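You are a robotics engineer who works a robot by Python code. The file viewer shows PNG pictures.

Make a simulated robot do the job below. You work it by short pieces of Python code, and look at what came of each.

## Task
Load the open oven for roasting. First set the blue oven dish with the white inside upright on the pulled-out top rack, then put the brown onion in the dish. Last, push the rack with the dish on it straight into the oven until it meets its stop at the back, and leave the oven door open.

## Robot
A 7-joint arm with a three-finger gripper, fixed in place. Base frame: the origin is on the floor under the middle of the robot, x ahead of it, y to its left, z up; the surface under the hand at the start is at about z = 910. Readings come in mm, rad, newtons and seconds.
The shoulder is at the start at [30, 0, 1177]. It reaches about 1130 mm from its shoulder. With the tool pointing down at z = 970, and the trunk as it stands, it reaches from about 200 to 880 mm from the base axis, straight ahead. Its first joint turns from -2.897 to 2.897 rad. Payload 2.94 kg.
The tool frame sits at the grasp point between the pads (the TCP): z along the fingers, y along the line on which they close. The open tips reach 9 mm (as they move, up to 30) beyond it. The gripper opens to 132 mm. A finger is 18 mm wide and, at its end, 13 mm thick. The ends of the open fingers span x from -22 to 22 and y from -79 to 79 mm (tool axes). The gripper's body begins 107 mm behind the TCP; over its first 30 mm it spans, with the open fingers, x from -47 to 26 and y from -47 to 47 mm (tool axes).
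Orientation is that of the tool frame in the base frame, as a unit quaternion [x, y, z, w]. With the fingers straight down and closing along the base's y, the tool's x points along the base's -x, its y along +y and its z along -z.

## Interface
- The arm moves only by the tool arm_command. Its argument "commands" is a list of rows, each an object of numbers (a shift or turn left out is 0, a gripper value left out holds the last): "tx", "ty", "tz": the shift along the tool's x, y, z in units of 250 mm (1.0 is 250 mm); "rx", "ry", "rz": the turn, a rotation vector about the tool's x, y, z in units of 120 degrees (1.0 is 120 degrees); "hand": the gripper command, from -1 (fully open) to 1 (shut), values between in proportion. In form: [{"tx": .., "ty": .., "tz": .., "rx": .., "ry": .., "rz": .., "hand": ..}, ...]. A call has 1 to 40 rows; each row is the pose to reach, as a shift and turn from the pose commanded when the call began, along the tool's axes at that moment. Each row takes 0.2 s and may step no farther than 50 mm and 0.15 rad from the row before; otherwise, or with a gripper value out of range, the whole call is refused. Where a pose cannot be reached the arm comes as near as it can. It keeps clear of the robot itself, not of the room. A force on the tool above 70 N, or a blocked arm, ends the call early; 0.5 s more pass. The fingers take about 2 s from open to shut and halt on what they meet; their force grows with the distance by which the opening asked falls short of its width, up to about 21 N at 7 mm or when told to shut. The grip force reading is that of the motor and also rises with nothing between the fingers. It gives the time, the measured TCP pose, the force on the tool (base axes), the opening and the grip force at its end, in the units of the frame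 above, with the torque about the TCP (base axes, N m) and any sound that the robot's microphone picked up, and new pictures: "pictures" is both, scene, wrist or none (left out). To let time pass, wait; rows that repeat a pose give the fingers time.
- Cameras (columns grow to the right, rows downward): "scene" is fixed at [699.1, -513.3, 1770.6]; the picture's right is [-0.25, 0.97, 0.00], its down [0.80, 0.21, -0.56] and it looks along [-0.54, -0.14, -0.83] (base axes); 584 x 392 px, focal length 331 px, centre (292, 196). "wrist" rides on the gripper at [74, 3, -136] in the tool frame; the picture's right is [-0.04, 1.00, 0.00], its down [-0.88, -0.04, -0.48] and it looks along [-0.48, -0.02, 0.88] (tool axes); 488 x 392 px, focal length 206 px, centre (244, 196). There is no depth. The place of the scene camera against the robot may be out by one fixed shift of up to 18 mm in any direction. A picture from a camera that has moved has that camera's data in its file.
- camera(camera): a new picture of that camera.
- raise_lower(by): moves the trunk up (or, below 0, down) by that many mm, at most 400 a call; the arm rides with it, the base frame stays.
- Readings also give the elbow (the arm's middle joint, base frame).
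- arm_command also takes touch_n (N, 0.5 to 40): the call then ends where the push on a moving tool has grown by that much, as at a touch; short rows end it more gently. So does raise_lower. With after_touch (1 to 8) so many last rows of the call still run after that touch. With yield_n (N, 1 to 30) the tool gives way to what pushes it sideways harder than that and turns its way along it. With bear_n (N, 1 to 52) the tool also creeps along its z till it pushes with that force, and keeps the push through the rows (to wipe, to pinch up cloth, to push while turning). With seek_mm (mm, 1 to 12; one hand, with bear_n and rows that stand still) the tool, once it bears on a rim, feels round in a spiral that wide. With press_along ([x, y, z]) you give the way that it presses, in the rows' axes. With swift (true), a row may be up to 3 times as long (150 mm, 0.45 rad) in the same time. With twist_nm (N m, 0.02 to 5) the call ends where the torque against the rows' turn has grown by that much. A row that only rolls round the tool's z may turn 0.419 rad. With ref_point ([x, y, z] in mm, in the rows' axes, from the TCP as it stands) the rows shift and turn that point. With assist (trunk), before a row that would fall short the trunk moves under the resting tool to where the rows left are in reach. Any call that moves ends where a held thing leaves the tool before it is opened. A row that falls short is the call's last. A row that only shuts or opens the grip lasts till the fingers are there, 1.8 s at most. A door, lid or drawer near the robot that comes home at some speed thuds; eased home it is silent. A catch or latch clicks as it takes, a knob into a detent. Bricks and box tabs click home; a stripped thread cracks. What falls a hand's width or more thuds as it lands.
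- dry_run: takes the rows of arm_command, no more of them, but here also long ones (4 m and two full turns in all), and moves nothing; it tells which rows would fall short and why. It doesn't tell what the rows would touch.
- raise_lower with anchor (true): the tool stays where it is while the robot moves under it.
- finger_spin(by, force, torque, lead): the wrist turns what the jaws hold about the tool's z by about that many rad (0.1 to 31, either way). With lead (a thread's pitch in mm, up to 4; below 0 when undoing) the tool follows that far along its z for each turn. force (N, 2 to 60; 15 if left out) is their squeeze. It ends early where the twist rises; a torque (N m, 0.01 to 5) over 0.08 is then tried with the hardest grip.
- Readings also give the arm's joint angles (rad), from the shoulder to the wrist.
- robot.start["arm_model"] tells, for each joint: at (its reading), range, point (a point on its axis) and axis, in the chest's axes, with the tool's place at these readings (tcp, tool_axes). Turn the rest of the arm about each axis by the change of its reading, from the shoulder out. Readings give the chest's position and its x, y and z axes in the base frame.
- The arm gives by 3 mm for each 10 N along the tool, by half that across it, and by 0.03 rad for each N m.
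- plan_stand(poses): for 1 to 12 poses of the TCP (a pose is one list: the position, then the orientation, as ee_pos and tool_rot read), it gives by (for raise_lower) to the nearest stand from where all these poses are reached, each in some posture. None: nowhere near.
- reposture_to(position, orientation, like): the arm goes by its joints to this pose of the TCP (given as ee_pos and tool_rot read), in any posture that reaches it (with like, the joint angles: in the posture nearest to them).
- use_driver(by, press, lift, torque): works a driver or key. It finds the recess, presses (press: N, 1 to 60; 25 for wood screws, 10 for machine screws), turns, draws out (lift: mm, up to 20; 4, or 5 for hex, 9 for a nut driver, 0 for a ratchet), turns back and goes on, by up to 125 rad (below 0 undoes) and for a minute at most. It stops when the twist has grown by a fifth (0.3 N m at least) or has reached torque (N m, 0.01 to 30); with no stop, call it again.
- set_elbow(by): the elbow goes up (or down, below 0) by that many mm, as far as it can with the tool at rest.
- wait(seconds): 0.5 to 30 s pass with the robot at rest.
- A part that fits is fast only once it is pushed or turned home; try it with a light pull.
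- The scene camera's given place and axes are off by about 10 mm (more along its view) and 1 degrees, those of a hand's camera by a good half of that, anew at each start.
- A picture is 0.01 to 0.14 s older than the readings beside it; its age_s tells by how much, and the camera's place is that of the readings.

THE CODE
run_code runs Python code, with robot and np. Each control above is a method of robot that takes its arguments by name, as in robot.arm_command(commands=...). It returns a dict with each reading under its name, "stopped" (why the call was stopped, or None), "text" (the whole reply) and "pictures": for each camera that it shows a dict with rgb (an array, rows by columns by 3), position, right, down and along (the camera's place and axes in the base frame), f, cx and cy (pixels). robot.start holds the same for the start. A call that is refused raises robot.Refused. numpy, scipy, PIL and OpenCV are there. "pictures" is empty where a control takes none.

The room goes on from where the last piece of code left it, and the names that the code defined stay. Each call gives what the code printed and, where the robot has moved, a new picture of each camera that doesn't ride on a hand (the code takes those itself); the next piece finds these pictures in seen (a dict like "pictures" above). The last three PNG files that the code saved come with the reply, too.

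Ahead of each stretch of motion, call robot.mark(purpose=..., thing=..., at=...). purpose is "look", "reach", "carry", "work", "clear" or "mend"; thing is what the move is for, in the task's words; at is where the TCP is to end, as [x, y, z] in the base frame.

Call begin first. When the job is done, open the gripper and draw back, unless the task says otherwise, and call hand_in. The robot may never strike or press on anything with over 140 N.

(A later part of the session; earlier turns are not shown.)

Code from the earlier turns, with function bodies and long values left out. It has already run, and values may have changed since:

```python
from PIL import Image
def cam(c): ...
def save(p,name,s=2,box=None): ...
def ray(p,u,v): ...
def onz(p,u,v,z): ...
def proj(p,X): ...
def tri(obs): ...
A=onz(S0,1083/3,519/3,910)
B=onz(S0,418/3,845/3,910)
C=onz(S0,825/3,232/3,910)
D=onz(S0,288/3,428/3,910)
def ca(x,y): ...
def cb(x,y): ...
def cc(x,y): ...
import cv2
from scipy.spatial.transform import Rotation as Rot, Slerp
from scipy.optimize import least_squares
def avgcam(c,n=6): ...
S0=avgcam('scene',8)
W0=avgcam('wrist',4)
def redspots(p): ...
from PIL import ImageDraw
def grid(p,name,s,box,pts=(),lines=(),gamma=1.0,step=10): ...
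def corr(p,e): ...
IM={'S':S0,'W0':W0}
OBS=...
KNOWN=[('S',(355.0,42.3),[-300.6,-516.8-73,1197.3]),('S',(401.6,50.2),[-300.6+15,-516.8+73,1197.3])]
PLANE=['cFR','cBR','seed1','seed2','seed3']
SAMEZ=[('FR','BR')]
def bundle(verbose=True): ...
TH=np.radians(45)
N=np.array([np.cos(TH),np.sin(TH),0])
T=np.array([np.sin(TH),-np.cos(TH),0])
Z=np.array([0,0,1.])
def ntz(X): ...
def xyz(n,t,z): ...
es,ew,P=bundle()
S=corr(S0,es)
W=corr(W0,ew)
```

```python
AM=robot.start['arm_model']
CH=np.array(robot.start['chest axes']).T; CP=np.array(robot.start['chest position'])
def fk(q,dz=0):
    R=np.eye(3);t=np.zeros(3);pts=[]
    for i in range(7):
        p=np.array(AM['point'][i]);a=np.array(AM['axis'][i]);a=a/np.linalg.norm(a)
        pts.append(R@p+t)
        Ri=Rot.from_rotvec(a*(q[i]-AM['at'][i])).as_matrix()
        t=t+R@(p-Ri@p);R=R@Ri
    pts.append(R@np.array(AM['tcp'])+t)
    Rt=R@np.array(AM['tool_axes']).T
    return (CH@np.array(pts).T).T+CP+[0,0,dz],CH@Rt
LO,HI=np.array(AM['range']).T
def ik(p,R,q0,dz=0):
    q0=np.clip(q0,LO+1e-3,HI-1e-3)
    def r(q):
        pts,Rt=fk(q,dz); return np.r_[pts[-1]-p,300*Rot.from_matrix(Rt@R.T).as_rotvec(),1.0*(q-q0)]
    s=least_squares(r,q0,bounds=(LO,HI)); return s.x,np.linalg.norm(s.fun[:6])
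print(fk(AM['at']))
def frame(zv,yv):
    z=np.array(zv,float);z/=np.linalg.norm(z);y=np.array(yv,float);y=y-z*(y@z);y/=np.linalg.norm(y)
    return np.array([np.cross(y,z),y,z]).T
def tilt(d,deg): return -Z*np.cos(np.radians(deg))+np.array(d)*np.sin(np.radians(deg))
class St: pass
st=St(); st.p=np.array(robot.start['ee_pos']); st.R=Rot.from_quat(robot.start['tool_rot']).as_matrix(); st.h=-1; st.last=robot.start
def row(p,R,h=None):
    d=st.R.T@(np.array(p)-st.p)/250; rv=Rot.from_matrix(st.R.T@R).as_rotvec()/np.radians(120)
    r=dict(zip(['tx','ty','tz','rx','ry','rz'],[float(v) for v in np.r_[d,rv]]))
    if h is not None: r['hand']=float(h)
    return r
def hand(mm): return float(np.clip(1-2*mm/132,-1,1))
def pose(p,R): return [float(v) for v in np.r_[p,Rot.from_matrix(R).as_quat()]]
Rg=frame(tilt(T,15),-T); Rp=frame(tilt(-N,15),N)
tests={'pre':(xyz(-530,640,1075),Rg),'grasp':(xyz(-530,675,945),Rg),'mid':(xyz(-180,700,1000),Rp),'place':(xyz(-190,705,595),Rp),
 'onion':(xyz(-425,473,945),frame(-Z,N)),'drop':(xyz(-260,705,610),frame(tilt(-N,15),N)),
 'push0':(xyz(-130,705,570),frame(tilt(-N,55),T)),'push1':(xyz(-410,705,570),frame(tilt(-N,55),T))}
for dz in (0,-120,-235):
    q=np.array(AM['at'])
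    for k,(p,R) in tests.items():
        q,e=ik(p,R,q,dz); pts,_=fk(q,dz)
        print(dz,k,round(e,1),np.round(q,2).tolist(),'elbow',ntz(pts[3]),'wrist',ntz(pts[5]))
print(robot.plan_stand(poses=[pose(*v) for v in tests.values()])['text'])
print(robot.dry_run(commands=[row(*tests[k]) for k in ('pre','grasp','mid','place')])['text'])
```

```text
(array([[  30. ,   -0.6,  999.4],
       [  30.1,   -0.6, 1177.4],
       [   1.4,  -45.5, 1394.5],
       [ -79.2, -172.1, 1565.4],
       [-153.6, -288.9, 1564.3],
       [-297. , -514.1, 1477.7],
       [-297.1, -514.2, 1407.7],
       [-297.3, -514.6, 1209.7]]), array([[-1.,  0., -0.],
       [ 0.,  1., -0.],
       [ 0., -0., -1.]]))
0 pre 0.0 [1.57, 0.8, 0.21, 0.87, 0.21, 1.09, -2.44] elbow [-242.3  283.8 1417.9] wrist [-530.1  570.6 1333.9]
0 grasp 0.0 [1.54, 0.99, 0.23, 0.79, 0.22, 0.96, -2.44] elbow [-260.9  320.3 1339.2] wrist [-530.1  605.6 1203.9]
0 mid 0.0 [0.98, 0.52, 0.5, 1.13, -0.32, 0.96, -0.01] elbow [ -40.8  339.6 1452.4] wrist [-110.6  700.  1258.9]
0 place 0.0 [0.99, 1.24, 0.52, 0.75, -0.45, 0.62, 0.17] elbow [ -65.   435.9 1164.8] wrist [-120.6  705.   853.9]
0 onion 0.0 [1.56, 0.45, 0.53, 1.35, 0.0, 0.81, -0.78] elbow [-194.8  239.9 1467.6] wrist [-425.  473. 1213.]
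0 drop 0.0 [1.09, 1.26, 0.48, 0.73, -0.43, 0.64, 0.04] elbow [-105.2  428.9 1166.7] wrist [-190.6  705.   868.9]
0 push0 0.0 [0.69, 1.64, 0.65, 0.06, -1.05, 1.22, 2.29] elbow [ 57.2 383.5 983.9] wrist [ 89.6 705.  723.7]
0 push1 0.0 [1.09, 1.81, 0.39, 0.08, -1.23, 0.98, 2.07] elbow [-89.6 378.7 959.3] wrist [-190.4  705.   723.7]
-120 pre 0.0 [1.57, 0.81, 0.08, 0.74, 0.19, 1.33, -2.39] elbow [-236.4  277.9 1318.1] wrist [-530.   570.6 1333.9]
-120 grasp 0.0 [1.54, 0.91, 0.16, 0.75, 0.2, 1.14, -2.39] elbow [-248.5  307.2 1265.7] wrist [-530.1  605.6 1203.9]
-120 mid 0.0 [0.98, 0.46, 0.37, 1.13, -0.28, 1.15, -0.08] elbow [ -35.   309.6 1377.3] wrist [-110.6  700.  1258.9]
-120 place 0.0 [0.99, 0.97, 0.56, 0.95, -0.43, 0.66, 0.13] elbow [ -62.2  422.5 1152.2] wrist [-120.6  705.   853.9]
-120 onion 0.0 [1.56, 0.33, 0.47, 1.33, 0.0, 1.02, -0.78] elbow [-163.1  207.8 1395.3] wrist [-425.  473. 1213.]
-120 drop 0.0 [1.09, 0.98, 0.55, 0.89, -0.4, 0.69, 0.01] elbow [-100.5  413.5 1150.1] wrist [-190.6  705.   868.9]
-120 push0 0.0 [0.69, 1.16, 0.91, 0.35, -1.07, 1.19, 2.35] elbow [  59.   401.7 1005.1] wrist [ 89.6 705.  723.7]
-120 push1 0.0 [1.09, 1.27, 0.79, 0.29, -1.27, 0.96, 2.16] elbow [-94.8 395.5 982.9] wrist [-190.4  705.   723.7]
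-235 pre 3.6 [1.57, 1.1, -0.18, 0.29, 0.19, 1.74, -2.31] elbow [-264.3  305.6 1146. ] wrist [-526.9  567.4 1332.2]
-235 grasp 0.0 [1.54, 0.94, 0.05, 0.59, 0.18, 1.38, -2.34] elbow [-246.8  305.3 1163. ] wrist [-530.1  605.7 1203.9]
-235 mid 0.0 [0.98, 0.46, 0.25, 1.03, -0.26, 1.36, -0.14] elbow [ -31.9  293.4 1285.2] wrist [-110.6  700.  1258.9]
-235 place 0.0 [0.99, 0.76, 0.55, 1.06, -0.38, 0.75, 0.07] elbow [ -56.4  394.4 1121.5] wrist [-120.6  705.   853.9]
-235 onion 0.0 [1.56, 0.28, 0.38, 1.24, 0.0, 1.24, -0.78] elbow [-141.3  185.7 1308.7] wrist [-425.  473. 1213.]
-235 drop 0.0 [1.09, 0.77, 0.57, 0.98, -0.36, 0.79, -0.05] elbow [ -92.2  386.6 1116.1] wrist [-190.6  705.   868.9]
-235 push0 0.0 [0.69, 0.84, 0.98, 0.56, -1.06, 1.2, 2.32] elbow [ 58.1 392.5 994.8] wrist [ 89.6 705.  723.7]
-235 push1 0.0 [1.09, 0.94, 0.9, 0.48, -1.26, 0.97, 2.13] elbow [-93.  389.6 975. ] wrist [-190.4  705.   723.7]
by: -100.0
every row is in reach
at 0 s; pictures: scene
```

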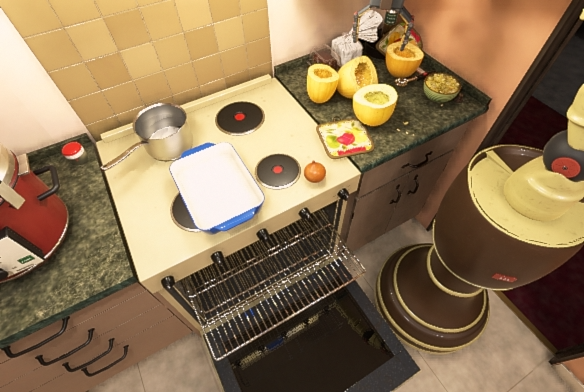

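```python
from scipy.interpolate import PchipInterpolator
def plan(wps,v=42,w=0.125,ease=True,minrows=2):
    """wps: list of (p,R,h). smooth path from the commanded pose"""
    Ps=[st.p]+[np.array(a[0],float) for a in wps]; Rs=[st.R]+[a[1] for a in wps]; Hs=[st.h]
    for a in wps: Hs.append(Hs[-1] if len(a)<3 or a[2] is None else a[2])
    rv=[Rot.from_matrix(R@Rs[0].T).as_rotvec() for R in Rs]
    seg=[max(np.linalg.norm(Ps[i+1]-Ps[i])/v,np.linalg.norm(Rot.from_matrix(Rs[i+1]@Rs[i].T).as_rotvec())/w,1e-3) for i in range(len(wps))]
    u=np.r_[0,np.cumsum(seg)]
    f=PchipInterpolator(u,np.c_[[ntz(p) for p in Ps],rv,Hs])
    uu=np.linspace(0,u[-1],600);Y=f(uu);RR=Rot.from_rotvec(Y[:,3:6])
    ds=np.maximum(np.linalg.norm(np.diff(Y[:,:3],axis=0),axis=1)/v,(RR[1:]*RR[:-1].inv()).magnitude()/w)+1e-9
    s=np.r_[0,np.cumsum(ds)]
    n=minrows
    while True:
        k=np.arange(n); sp=np.minimum(1,np.minimum(k+0.7,n-k-0.3)/2.7) if ease else np.ones(n)
        if sp.sum()>=s[-1]: break
        n+=1
    Y=f(np.interp(np.cumsum(sp)/sp.sum()*s[-1],s,uu))
    return [(xyz(*y[:3]),Rot.from_rotvec(y[3:6]).as_matrix()@Rs[0],float(np.clip(y[6],-1,1))) for y in Y]
def show(r):
    R=Rot.from_quat(r['tool_rot']).as_matrix()
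    print(r['text']); print('ntz',ntz(np.array(r['ee_pos'])),'F',ntz(np.array(r['contact_force'])),'tq',np.round(ntz(np.array(r['wrist_torque'])),2).tolist(),'zax',np.round(ntz(R[:,2]),3).tolist(),'yax',np.round(ntz(R[:,1]),3).tolist())
def run(path,**kw):
    r=robot.arm_command(commands=[row(*a) for a in path],**kw); st.last=r
    if r['stopped'] is None and not any(k in kw for k in('yield_n','bear_n')):
        st.p,st.R,st.h=path[-1]
    else:
        st.p=np.array(r['ee_pos']);st.R=Rot.from_quat(r['tool_rot']).as_matrix();st.h=path[-1][2]
    print('rows',len(path),'stopped',r['stopped']); show(r); return r
pre=xyz(-532,638,1080)
robot.mark(purpose='reach',thing='blue oven dish',at=[float(v) for v in pre])
r=run(plan([(pre,Rg,hand(56))]))
W1=avgcam('wrist',4);S1=avgcam('scene',4)
grid(W1,'a.png',3,(0,0,488,392)); grid(S1,'b.png',7,(150,60,350,250))
```

```text
rows 15 stopped None
clock: 4.2
ee_pos: [76.7, -826.0, 1082.9]
tool_rot: [-0.381, 0.916, -0.12, 0.048]
contact_force: [-0.4, 0.7, 0.1]
wrist_torque: [-0.03, -0.03, -0.03]
opening: 57.3
finger_force: 0.0
joint angles: [1.573, 0.754, 0.232, 0.881, 0.206, 1.091, -2.442]
elbow: [29.3, -364.9, 1428.3]
joints allow a turn about the tool's z of: [5.411, -0.524]
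trunk travel left (down, up): [-241.0, 299.0]
chest position: [0.7, -6.4, 1176.7]
chest axes: [[1.0, 0.0, -0.0005], [0.0, 1.0, 0.0052], [0.0005, -0.0052, 1.0]]
ntz [-529.8  638.3 1082.9] F [ 0.2 -0.8  0.1] tq [-0.04, 0.0, -0.03] zax [-0.003, 0.256, -0.967] yax [-0.003, -0.967, -0.256]
at 4 s; pictures: scene, a.png, b.png
```

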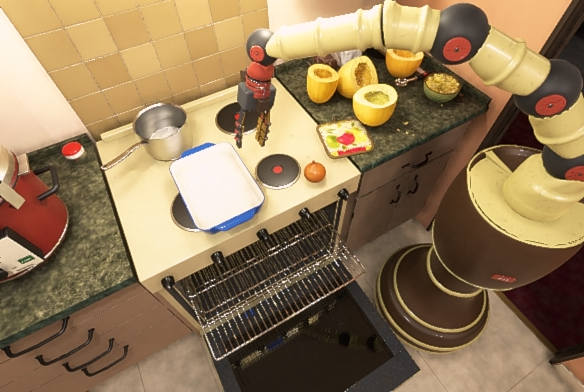

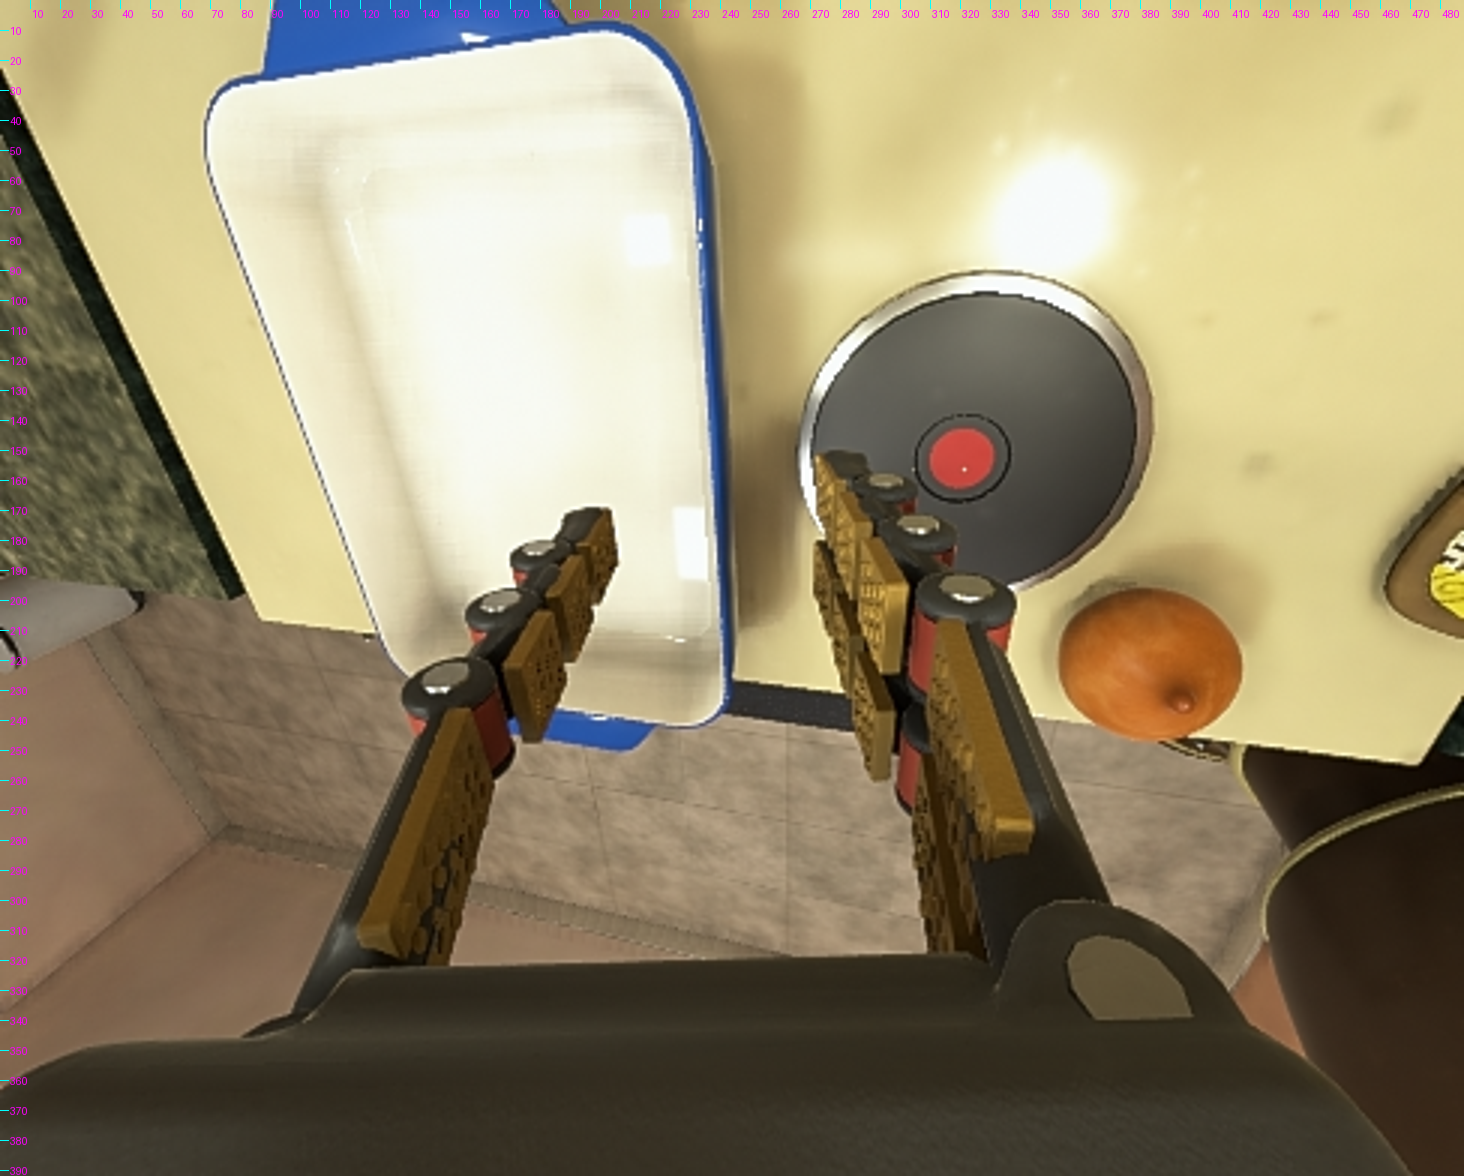

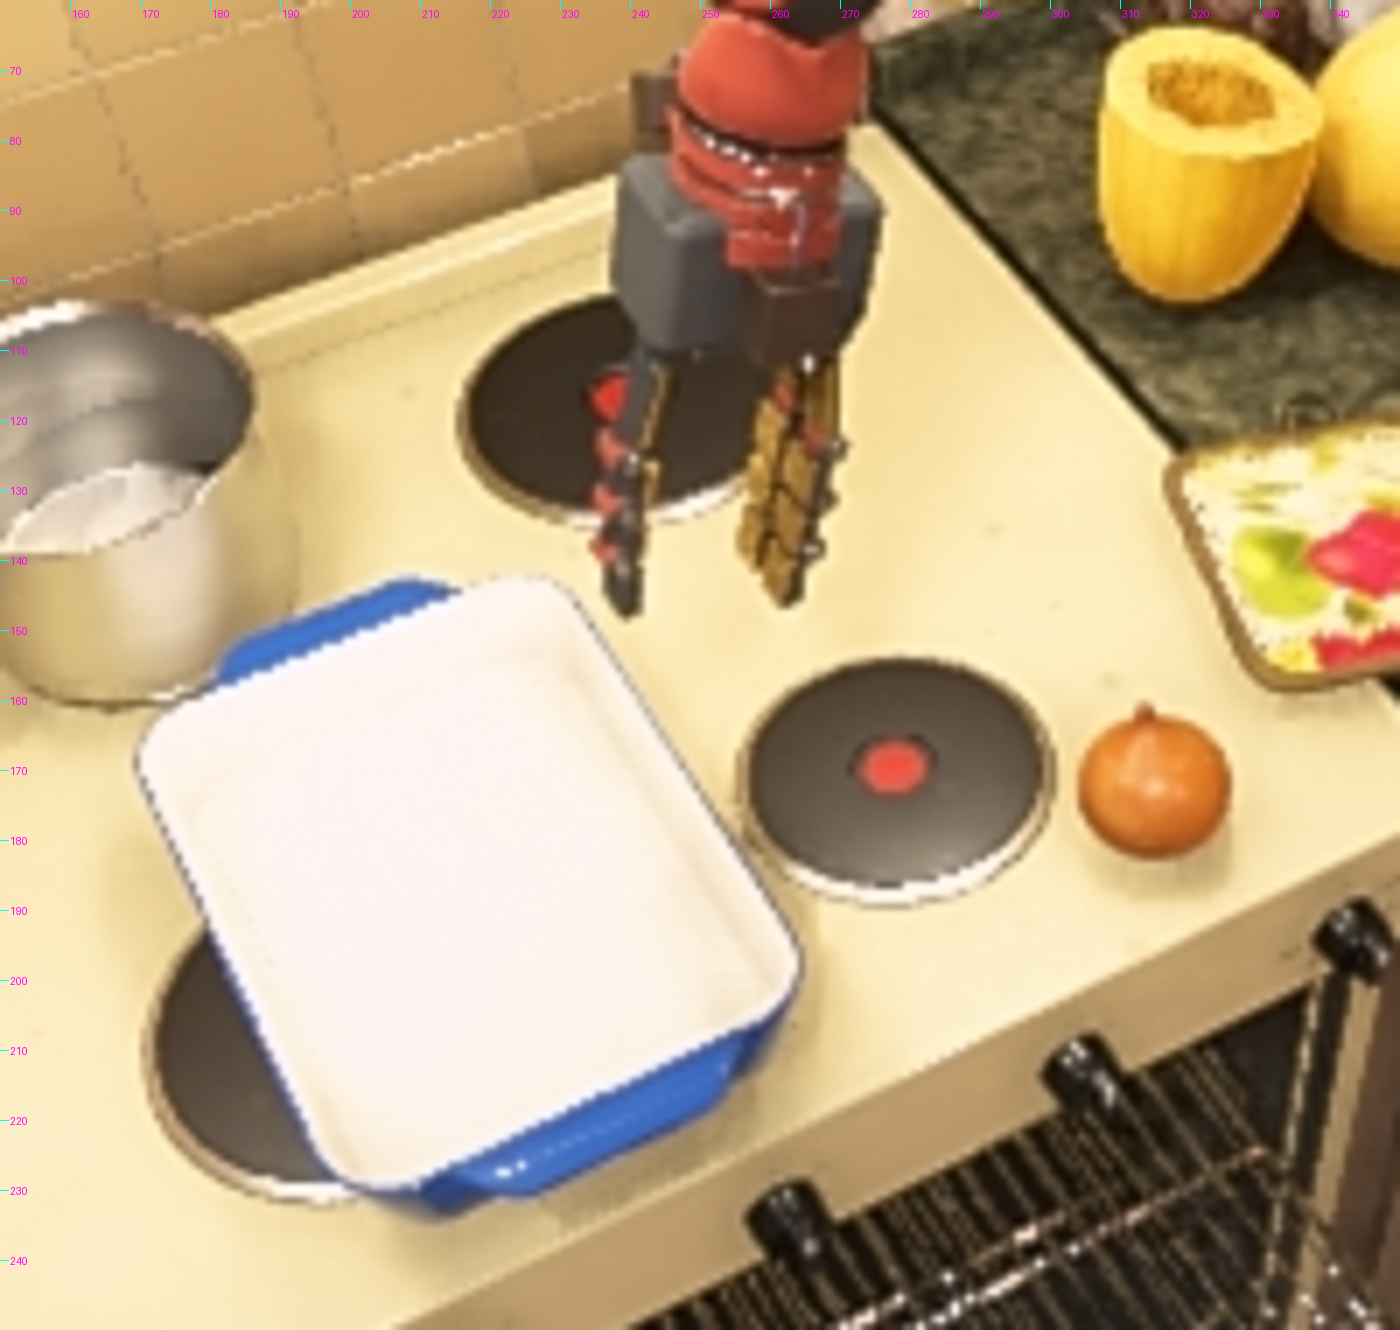

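```python
IM['W1']=W1
print(redspots(W1))
OBS['FR']['W1']=(320.7,152.9)
OBS['cFR']['W1']=(473.7,255.0)
OBS['otip']['W1']=(394.5,235.5)
OBS['onion']['W1']=(382.8,221.2)
OBS['cFL']={'S':(139.3,281.7),'W1':(87.0,206.3)};PLANE.append('cFL')
OBS['spot1']={'S':(291.9,135.5),'W1':(464.0,39.0)};PLANE.append('spot1')
OBS['spot2']={'S':(308.6,157.1),'W1':(419.5,154.8),'W0':(187.0,227.0)};PLANE.append('spot2')
es,ew,P=bundle()
S=corr(S0,es);Wa=corr(W0,ew);Wb=corr(W1,ew)
# rim contour (white/blue border)
def rrect(L,Wd,r,n=12):
    pts=[]
    for (sx,sy,a0) in [(1,1,0),(-1,1,90),(-1,-1,180),(1,-1,270)]:
        for a in np.radians(np.linspace(a0,a0+90,n)): pts.append([sx*(L/2-r)+r*np.cos(a),sy*(Wd/2-r)+r*np.sin(a),0])
    return np.array(pts+pts[:1])
def dishpts(c,yaw,rn,rt,L,Wd,r,dz=0):
    q=rrect(L,Wd,r)+[0,0,dz]; q=Rot.from_euler('zxy',[yaw,rn,rt]).apply(q)+c
    return np.array([xyz(*a) for a in q])
def segd(p,poly):
    a=poly[:-1];b=poly[1:];ab=b-a;t=np.clip(((p-a)*ab).sum(1)/((ab*ab).sum(1)+1e-12),0,1)
    return np.min(np.linalg.norm(a+t[:,None]*ab-p,axis=1))
pW1=np.array([(300,73),(400,58),(500,44),(600,31),(650,48),(682,100),(693,170),(702,300),(712,480),(723,680),(712,718),(680,726),(600,714),(400,665),(375,620),(330,505),(280,370),(230,235),(207,140),(225,92)])/3
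pS=np.array([(185,157.3),(200,151.2),(214,145.3),(225,142.5),(233,147),(245,163.8),(258,183.8),(264,197),(258,205),(245,211.5),(230,218.7),(215,226),(204,229.7),(196,223),(188,207),(180,191),(173,177),(170,168),(175,161.8)])
pW0=np.array([(102,275),(130,290),(160,305.7),(170.8,315)])
def rs(x):
    D=dishpts(x[:3],*x[3:]);r=[]
    for C,pp in((Wb,pW1),(S,pS),(Wa,pW0)):
        poly=np.array([proj(C,a) for a in D]); r+=[segd(p,poly) for p in pp]
    return r
s=least_squares(rs,[-532,772,975,0,0,0,290,212,25],x_scale=[1,1,1,.01,.01,.01,1,1,1]);DX=s.x
print(DX[:3],np.degrees(DX[3:6]),DX[6:],np.round(s.fun,1))
D=dishpts(DX[:3],*DX[3:]);print([ntz(D[i]) for i in (0,11,12,23,24,35,36,47)])
for z in (910,916,922): print(z,'W1 outer',ntz(onz(Wb,724/3,400/3,z)),'W0 bottom',ntz(onz(Wa,*cc(245,357),z)),ntz(onz(Wa,*cc(520,498),z)))
grid(W1,'a.png',8,(170,100,320,260),lines=[[proj(Wb,a) for a in D]])
grid(W0,'b.png',10,(70,240,190,330),lines=[[proj(Wa,a) for a in D]])
Rm=Rot.from_quat(st.last['tool_rot']).as_matrix();pm=np.array(st.last['ee_pos'])
for k,(us,uw) in {'L':((239.8,147.8),(205.5,186.5)),'R':((261.5,146.3),(272,180.5))}.items():
    X,e=tri([(S,*us),(Wb,*uw)]);print(k,Rm.T@(X-pm),e)
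for q in ([9,-28.6,28],[-9,-28.6,28],[22,28.6,28],[-4,28.6,28],[-22,28.6,28]): print(q,proj(Wb,pm+Rm@q),proj(S,pm+Rm@q))
```

```text
[([320.67, 152.65], 301), ([378.71, 228.49], 674)]
cost 14.906682499623251 es [  2.1  10.  -27. ] [ 1.1 -1.6  0.5] ew [ 2.6  2.  -2.6] [-0.  -0.2 -0. ] z 906.1602562063505
FR [  42.2 -766.2  911.2] [-511.9  571.6  911.2] {'S': [-0.1, -0.0], 'W0': [0.0, -0.0], 'W1': [0.0, 0.0]}
BR [-177.2 -987.3  911.2] [-823.4  572.8  911.2] {'S': [-0.1, -0.2], 'W0': [0.1, -0.0]}
cFR [ -20.1 -487.8  902.8] [-359.1  330.7  902.8] {'S': [0.2, -0.3], 'W0': [-0.1, 0.4], 'W1': [0.0, 0.0]}
cBR [-458.1 -929.8  905.3] [-981.4  333.5  905.3] {'S': [-0.1, -0.6], 'W0': [0.1, 0.1]}
seed1 [-294.5 -360.7  908.1] [-463.3   46.8  908.1] {'S': [-0.0, 0.5], 'W0': [-0.0, -0.2]}
seed2 [-243.3 -352.2  907.8] [-421.1   77.   907.8] {'S': [0.1, 0.4], 'W0': [-0.1, -0.2]}
seed3 [-237.6 -328.1  908.1] [-400.    64.   908.1] {'S': [0.2, 0.4], 'W0': [-0.2, -0.2]}
onion [  39.  -636.1  934. ] [-422.2  477.4  934. ] {'S': [0.0, -0.4], 'W0': [0.1, -0.2], 'W1': [-0.2, 0.0]}
otip [  33.4 -644.5  979.5] [-432.1  479.4  979.5] {'S': [-0.2, 0.0], 'W0': [0.0, -0.1], 'W1': [0.0, 0.1]}
door [405.9 -87.7 254. ] [225.  349.1 254. ] {'S': [0.4, -0.0], 'W0': [-0.7, 0.0]}
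rackR [ 172.4 -389.7  546.7] [-153.7  397.4  546.7] {'S': [-0.2, -0.0], 'W0': [0.3, -0.0]}
cFL [  519.1 -1025.6   905.9] [-358.2 1092.3  905.9] {'S': [0.4, 0.2], 'W1': [-0.3, -0.1]}
spot1 [-131.8 -765.   905.5] [-634.1  447.7  905.5] {'S': [-0.5, 0.1], 'W1': [0.1, 0.1]}
spot2 [ -44.9 -679.2  904.4] [-512.   448.5  904.4] {'S': [-0.3, -0.2], 'W1': [0.1, -0.1], 'W0': [0.3, 0.4]}
known [ 0.6 -0.1]
known [0.3 0.3]
[-521.4  783.5  974.8] [-0.2  0.3  0. ] [294.3 213.7  33.1] [0.5 0.4 0.1 0.6 0.5 0.4 0.4 0.1 0.5 1.  0.2 0.3 0.5 0.7 0.  0.6 0.5 0.4
 0.4 0.2 0.2 0.2 0.  0.1 0.5 1.4 1.4 0.6 0.1 0.2 0.2 0.3 0.6 0.9 0.5 0.1
 0.3 0.1 0.4 1.4 0.2 0.8 0.1]
[array([-374. ,  856.6,  975. ]), array([-407. ,  889.9,  975.2]), array([-635. ,  890.8,  975.4]), array([-668.3,  857.8,  975.3]), array([-668.9,  710.3,  974.5]), array([-635.9,  677. ,  974.3]), array([-407.8,  676.2,  974.1]), array([-374.6,  709.1,  974.3])]
910 W1 outer [-537.7  689.1  910. ] W0 bottom [-610.6  701.4  910. ] [-425.1  699.5  910. ]
916 W1 outer [-538.9  687.3  916. ] W0 bottom [-610.8  693.1  916. ] [-427.9  691.2  916. ]
922 W1 outer [-540.2  685.6  922. ] W0 bottom [-611.   684.8  922. ] [-430.6  683.   922. ]
L [ -5.8 -36.4  25.4] [1.6 1.6]
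R [-9.  29.5 34. ] [4.2 4.2]
[9, -28.6, 28] [210.9 168.9] [240.6 144.9]
[-9, -28.6, 28] [213.3 187.4] [243.1 148.7]
[22, 28.6, 28] [277.2 151.4] [255.7 138.8]
[-4, 28.6, 28] [276.3 180. ] [259.4 144.1]
[-22, 28.6, 28] [275.7 197.6] [262.1 147.8]
at 4 s; pictures: a.png, b.png
```

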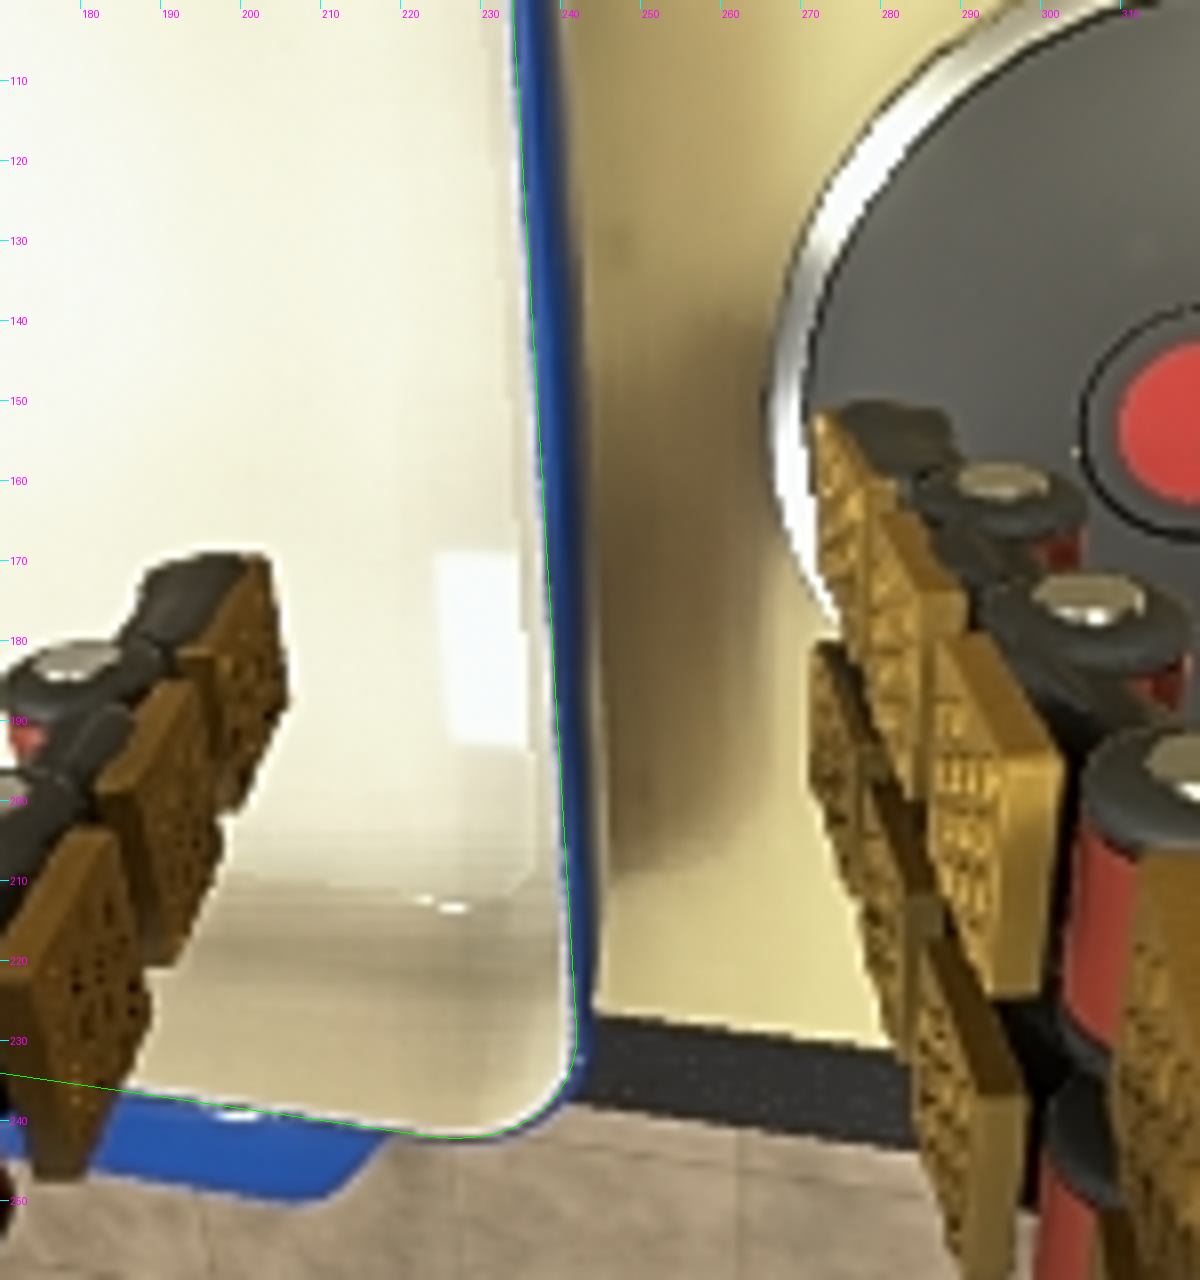

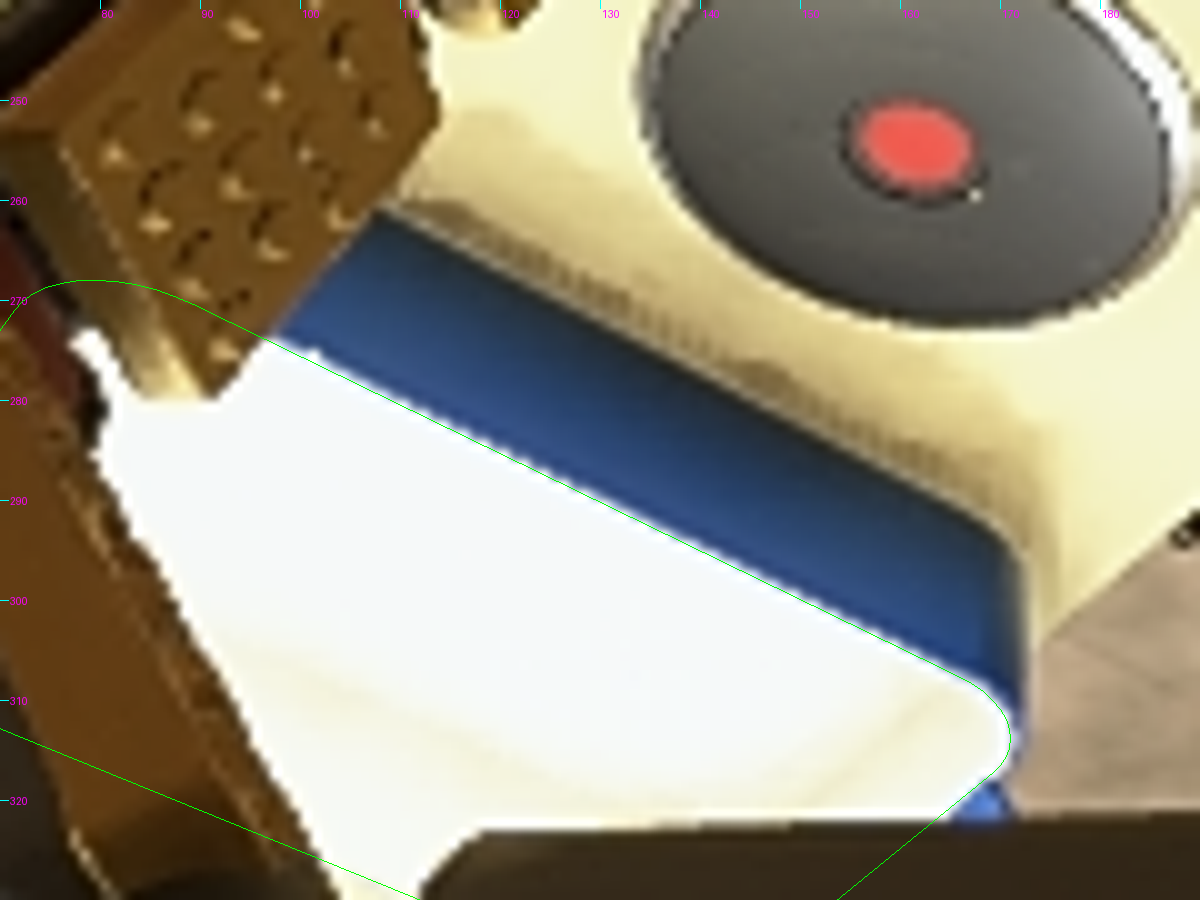

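```python
def tp(r): return np.array(r['ee_pos']),Rot.from_quat(r['tool_rot']).as_matrix()
TP={'W0':tp(robot.start),'W1':tp(st.last)}
FING={'W0':[((0,1,-1),(150.3,181.5)),((0,-1,-1),(155.8,199)),((1,1,1),(327,158)),((1,-1,1),(324,175)),((-1,-1,1),(320.5,204))],
      'W1':[((0,1,-1),(203.3,169.7)),((0,-1,-1),(206,187)),((1,1,1),(271.7,151.7)),((-1,1,1),(271.5,180.7)),((-1,-1,1),(271,197))]}
pm,Rm=TP['W1']
KNOWN+= [('S',(239.0,147.6),pm+Rm@[-7,-35,28]),('S',(262.3,146.2),pm+Rm@[-20,34,28])]
def bundle(verbose=True):
    names=list(OBS)
    X0=[tri([(IM[k],*uv) for k,uv in OBS[n].items()])[0] for n in names]
    def res(x):
        es,ew,zp=x[:6],x[6:12],x[12]; g=x[13:18]; dx=x[18:27]; P=dict(zip(names,x[27:].reshape(-1,3)))
        C={k:corr(p,es if k[0]=='S' else ew) for k,p in IM.items()}
        r=[]
        for j,k in enumerate(('W0','W1')):
            p,R=TP[k]
            for (a,b,c),uv in FING[k]: r+=list((proj(C[k],p+R@[13*a+g[4]*b,c*g[2*j],g[2*j+1]])-uv)/0.7)
        r+=list((g-[66,9,28.6,28,8.5])/[1.5,1,1.5,1.5,1])
        for n in names:
            for k,uv in OBS[n].items(): r+=list((proj(C[k],P[n])-uv)/0.5)
        for k,uv,X in KNOWN: r+=list((proj(C[k],X)-uv)/1.0)
        for n in PLANE: r.append((P[n][2]-zp-(2 if n[:4]=='seed' else 0))/2)
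        for a,b in SAMEZ: r.append((P[a][2]-P[b][2])/1)
        r.append((zp-910)/4)
        D=dishpts(dx[:3],*dx[3:])
        for k,pp in(('W1',pW1),('S',pS),('W0',pW0)):
            c=C[k];d=D-c['position'];poly=np.c_[c['cx']+c['f']*(d@c['right'])/(d@c['along']),c['cy']+c['f']*(d@c['down'])/(d@c['along'])]
            r+=[segd(p,poly)/0.8 for p in pp]
        r+=list(es[:3]/[12,12,16])+list(es[3:]/0.014)+list(ew[:3]/4)+list(ew[3:]/0.008)
        return np.array(r)
    s=least_squares(res,np.r_[es,ew,910,66,9,28.6,28,8.5,DX,np.ravel(X0)],x_scale=np.r_[[1]*3,[1e-3]*3,[1]*3,[1e-3]*3,np.ones(9),[.01]*3,np.ones(3+3*len(names))],loss='soft_l1',f_scale=2,max_nfev=60)
    x=s.x
    P=dict(zip(names,x[27:].reshape(-1,3)))
    if verbose:
        print('cost',s.cost,'es',x[:3],np.degrees(x[3:6]),'ew',x[6:9],np.degrees(x[9:12]),'z',x[12],'g',x[13:18],'fing',s.fun[:20])
        print('dish',x[18:21],np.degrees(x[21:24]),x[24:27])
        for n in names: print(n,ntz(P[n]),{k:np.round(proj(corr(IM[k],x[:6] if k[0]=='S' else x[6:12]),P[n])-uv,1).tolist() for k,uv in OBS[n].items()})
        for k,uv,X in KNOWN: print('known',proj(corr(IM[k],x[:6] if k[0]=='S' else x[6:12]),X)-uv)
    return x[:6],x[6:12],P,x[18:27]
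es,ew,P,DX=bundle()
S=corr(S0,es);Wa=corr(W0,ew);Wb=corr(W1,ew)
D=dishpts(DX[:3],*DX[3:]);print([ntz(D[i]) for i in (0,11,12,23,24,35,36,47)])
print('cam',ntz(Wb['position']))
for z in (910,916,922,975): print(z,'W1 outer',ntz(onz(Wb,243,160,z)),'inner',ntz(onz(Wb,234.3,160,z)),'W0 bottom',ntz(onz(Wa,110,262.3,z)),ntz(onz(Wa,165,290.7,z)))
grid(S0,'a.png',6,(150,175,400,392),gamma=0.7)
```

```text
cost 35.82901611218168 es [ -7.4  12.  -20.6] [ 1.2 -1.   0.6] ew [7.6 2.1 0. ] [-0.1 -0.4  0.4] z 905.8135243801013 g [67.7  9.4 28.9 26.8  7.7] fing [-0.9 -0.4 -1.5 -1.  -0.7 -1.6 -0.4  1.7 -1.4  1.5  1.7  0.8  1.3 -0.9
  0.9  0.4  0.6  0.4  1.  -1. ]
dish [-521.   779.1  972.9] [ 0.3 -0.3 -0.1] [291.9 213.8  32.9]
FR [-510.1  568.   910.9] {'S': [0.2, -0.1], 'W0': [0.2, -0.1], 'W1': [-0.1, -0.1]}
BR [-820.2  567.1  910.7] {'S': [-0.1, -0.4], 'W0': [0.1, 0.1]}
cFR [-356.6  329.6  903. ] {'S': [0.3, -0.2], 'W0': [-0.3, 0.3], 'W1': [0.1, 0.0]}
cBR [-975.5  327.5  904.8] {'S': [-0.0, -0.5], 'W0': [0.0, 0.1]}
seed1 [-458.7   46.1  909.9] {'S': [-0.1, 0.5], 'W0': [-0.0, -0.2]}
seed2 [-417.    76.4  909.5] {'S': [0.1, 0.4], 'W0': [-0.1, -0.2]}
seed3 [-395.9   63.6  909.8] {'S': [0.2, 0.4], 'W0': [-0.1, -0.2]}
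onion [-420.5  475.2  934. ] {'S': [0.3, -0.4], 'W0': [0.0, -0.2], 'W1': [-0.2, 0.0]}
otip [-430.5  477.1  979.1] {'S': [0.1, -0.0], 'W0': [-0.1, -0.2], 'W1': [-0.0, 0.1]}
door [225.1 350.1 261.8] {'S': [0.3, -0.0], 'W0': [-0.5, -0.0]}
rackR [-152.1  396.4  550.7] {'S': [-0.3, -0.0], 'W0': [0.4, -0.0]}
cFL [-360.1 1086.6  904.7] {'S': [0.5, 0.1], 'W1': [-0.5, -0.0]}
spot1 [-630.2  444.5  905.6] {'S': [-0.4, 0.2], 'W1': [0.1, 0.1]}
spot2 [-509.3  445.9  904.3] {'S': [-0.2, -0.1], 'W1': [0.1, -0.1], 'W0': [0.3, 0.4]}
known [-0.2 -0.8]
known [-0.4 -0.3]
known [0.9 0.8]
known [0.2 0.5]
[array([-375.4,  853.8,  972.7]), array([-408.5,  886.5,  972.4]), array([-634.6,  885.4,  972. ]), array([-667.3,  852.3,  972.1]), array([-666.5,  704.3,  973. ]), array([-633.5,  671.6,  973.3]), array([-407.4,  672.7,  973.7]), array([-374.6,  705.8,  973.6])]
cam [-599.9  594.3 1214.6]
910 W1 outer [-494.6  683.5  910. ] inner [-494.   698.2  910. ] W0 bottom [-605.6  697.9  910. ] [-419.4  698.9  910. ]
916 W1 outer [-496.6  681.8  916. ] inner [-496.1  696.2  916. ] W0 bottom [-605.9  689.5  916. ] [-422.2  690.6  916. ]
922 W1 outer [-498.7  680.   922. ] inner [-498.2  694.1  922. ] W0 bottom [-606.1  681.2  922. ] [-424.9  682.2  922. ]
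975 W1 outer [-517.1  664.5  975. ] inner [-516.6  676.   975. ] W0 bottom [-607.9  607.6  975. ] [-449.6  608.5  975. ]
at 4 s; pictures: a.png
```

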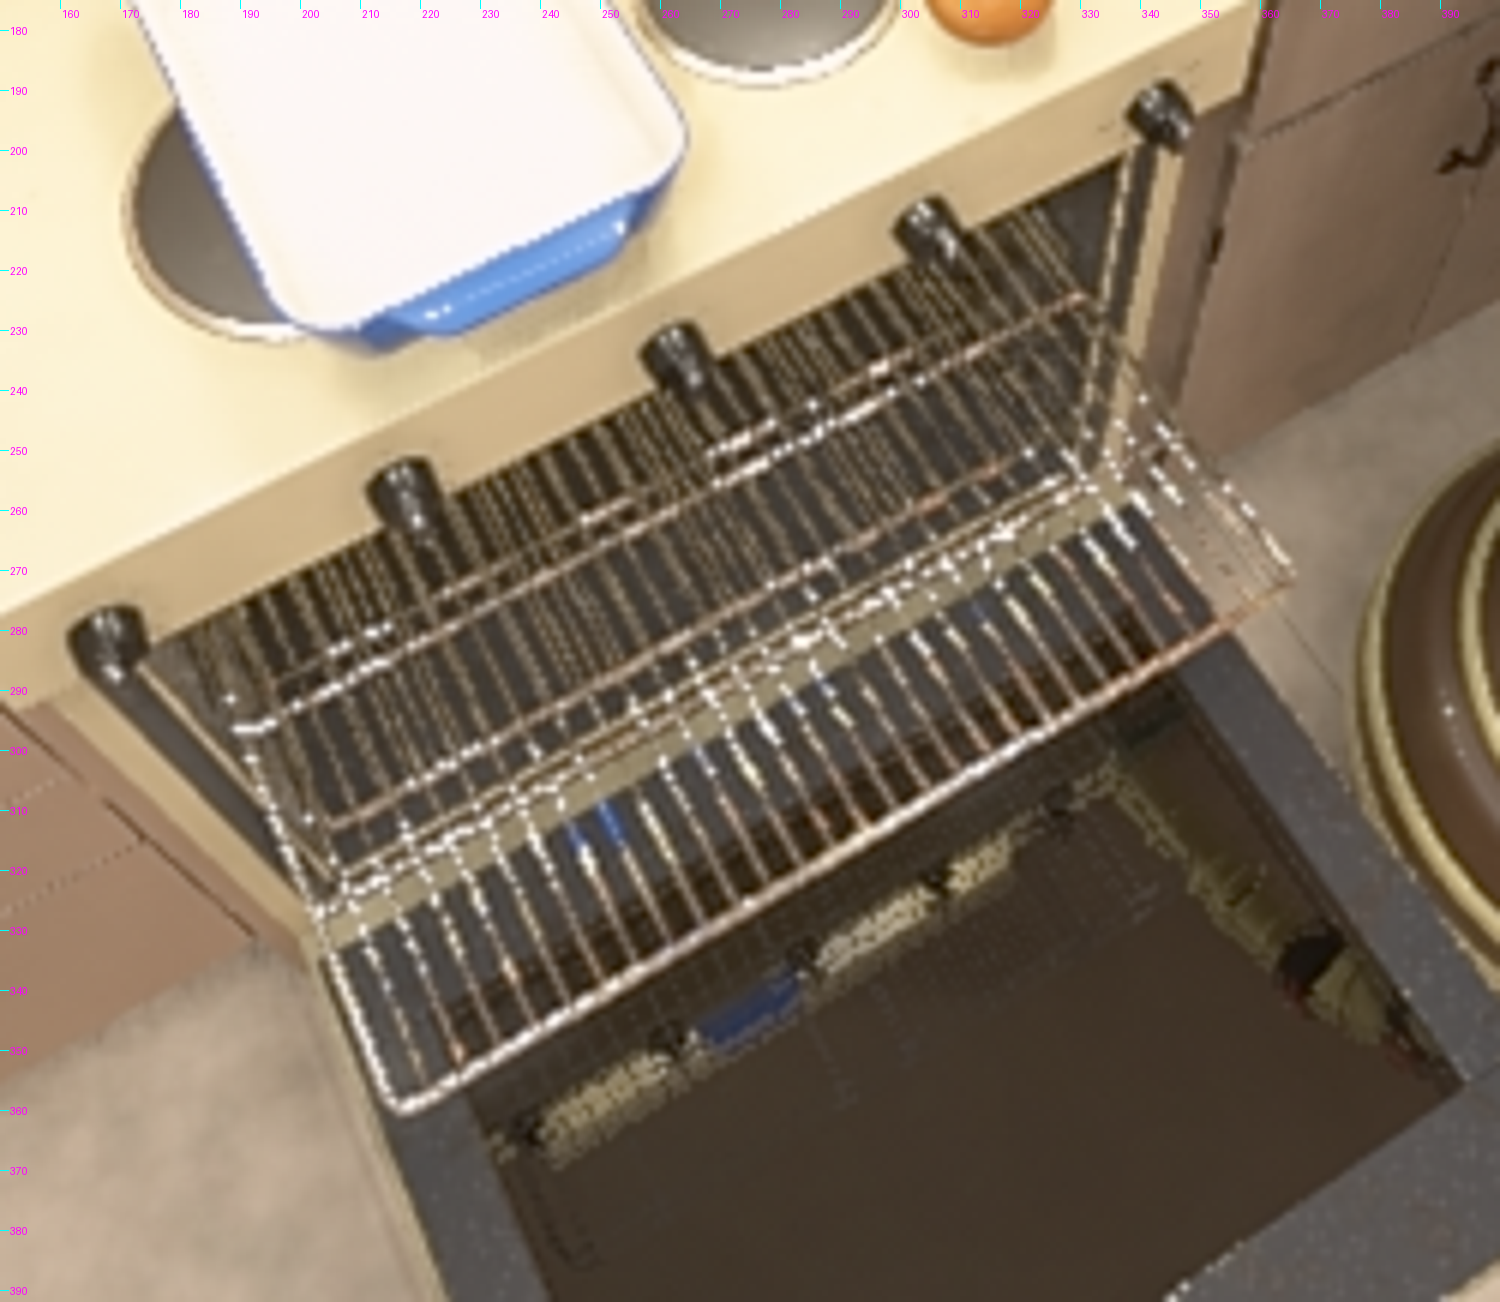

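```python
def sync():
    st.p,st.R=tp(st.last)
def mark(pu,th,p): robot.mark(purpose=pu,thing=th,at=[float(v) for v in p])
sync()
Rg=frame(tilt(T,12),-T)
g=xyz(-521,676.5,954)
mark('reach','blue oven dish',g)
path=plan([(g,Rg,hand(36))],v=28)+[(g,Rg,1.0)]*3
r=run(path)
W2=avgcam('wrist',3);S2=avgcam('scene',3);TP['W2']=tp(r)
grid(W2,'a.png',3,(0,0,488,392)); grid(S2,'b.png',7,(150,90,350,250))
```

```text
rows 11 stopped None
clock: 7.6
ee_pos: [111.1, -843.9, 952.5]
tool_rot: [-0.381, 0.92, -0.087, 0.037]
contact_force: [-2.8, 2.6, -0.3]
mean force: [-2.04, 3.08, 0.4]
wrist_torque: [0.61, 0.15, 0.06]
opening: 4.9
finger_force: 20.1
joint angles: [1.517, 0.967, 0.237, 0.768, 0.15, 1.026, -2.37]
elbow: [53.3, -409.3, 1344.4]
joints allow a turn about the tool's z of: [5.236, -0.524]
trunk travel left (down, up): [-241.0, 299.0]
chest position: [0.7, -6.8, 1176.7]
chest axes: [[1.0, -0.0001, -0.0005], [0.0001, 1.0, 0.0056], [0.0005, -0.0056, 1.0]]
ntz [-518.2  675.3  952.5] F [-0.1 -3.8 -0.3] tq [0.54, 0.33, 0.06] zax [0.002, 0.188, -0.982] yax [0.0, -0.982, -0.188]
at 8 s; pictures: scene, a.png, b.png
```

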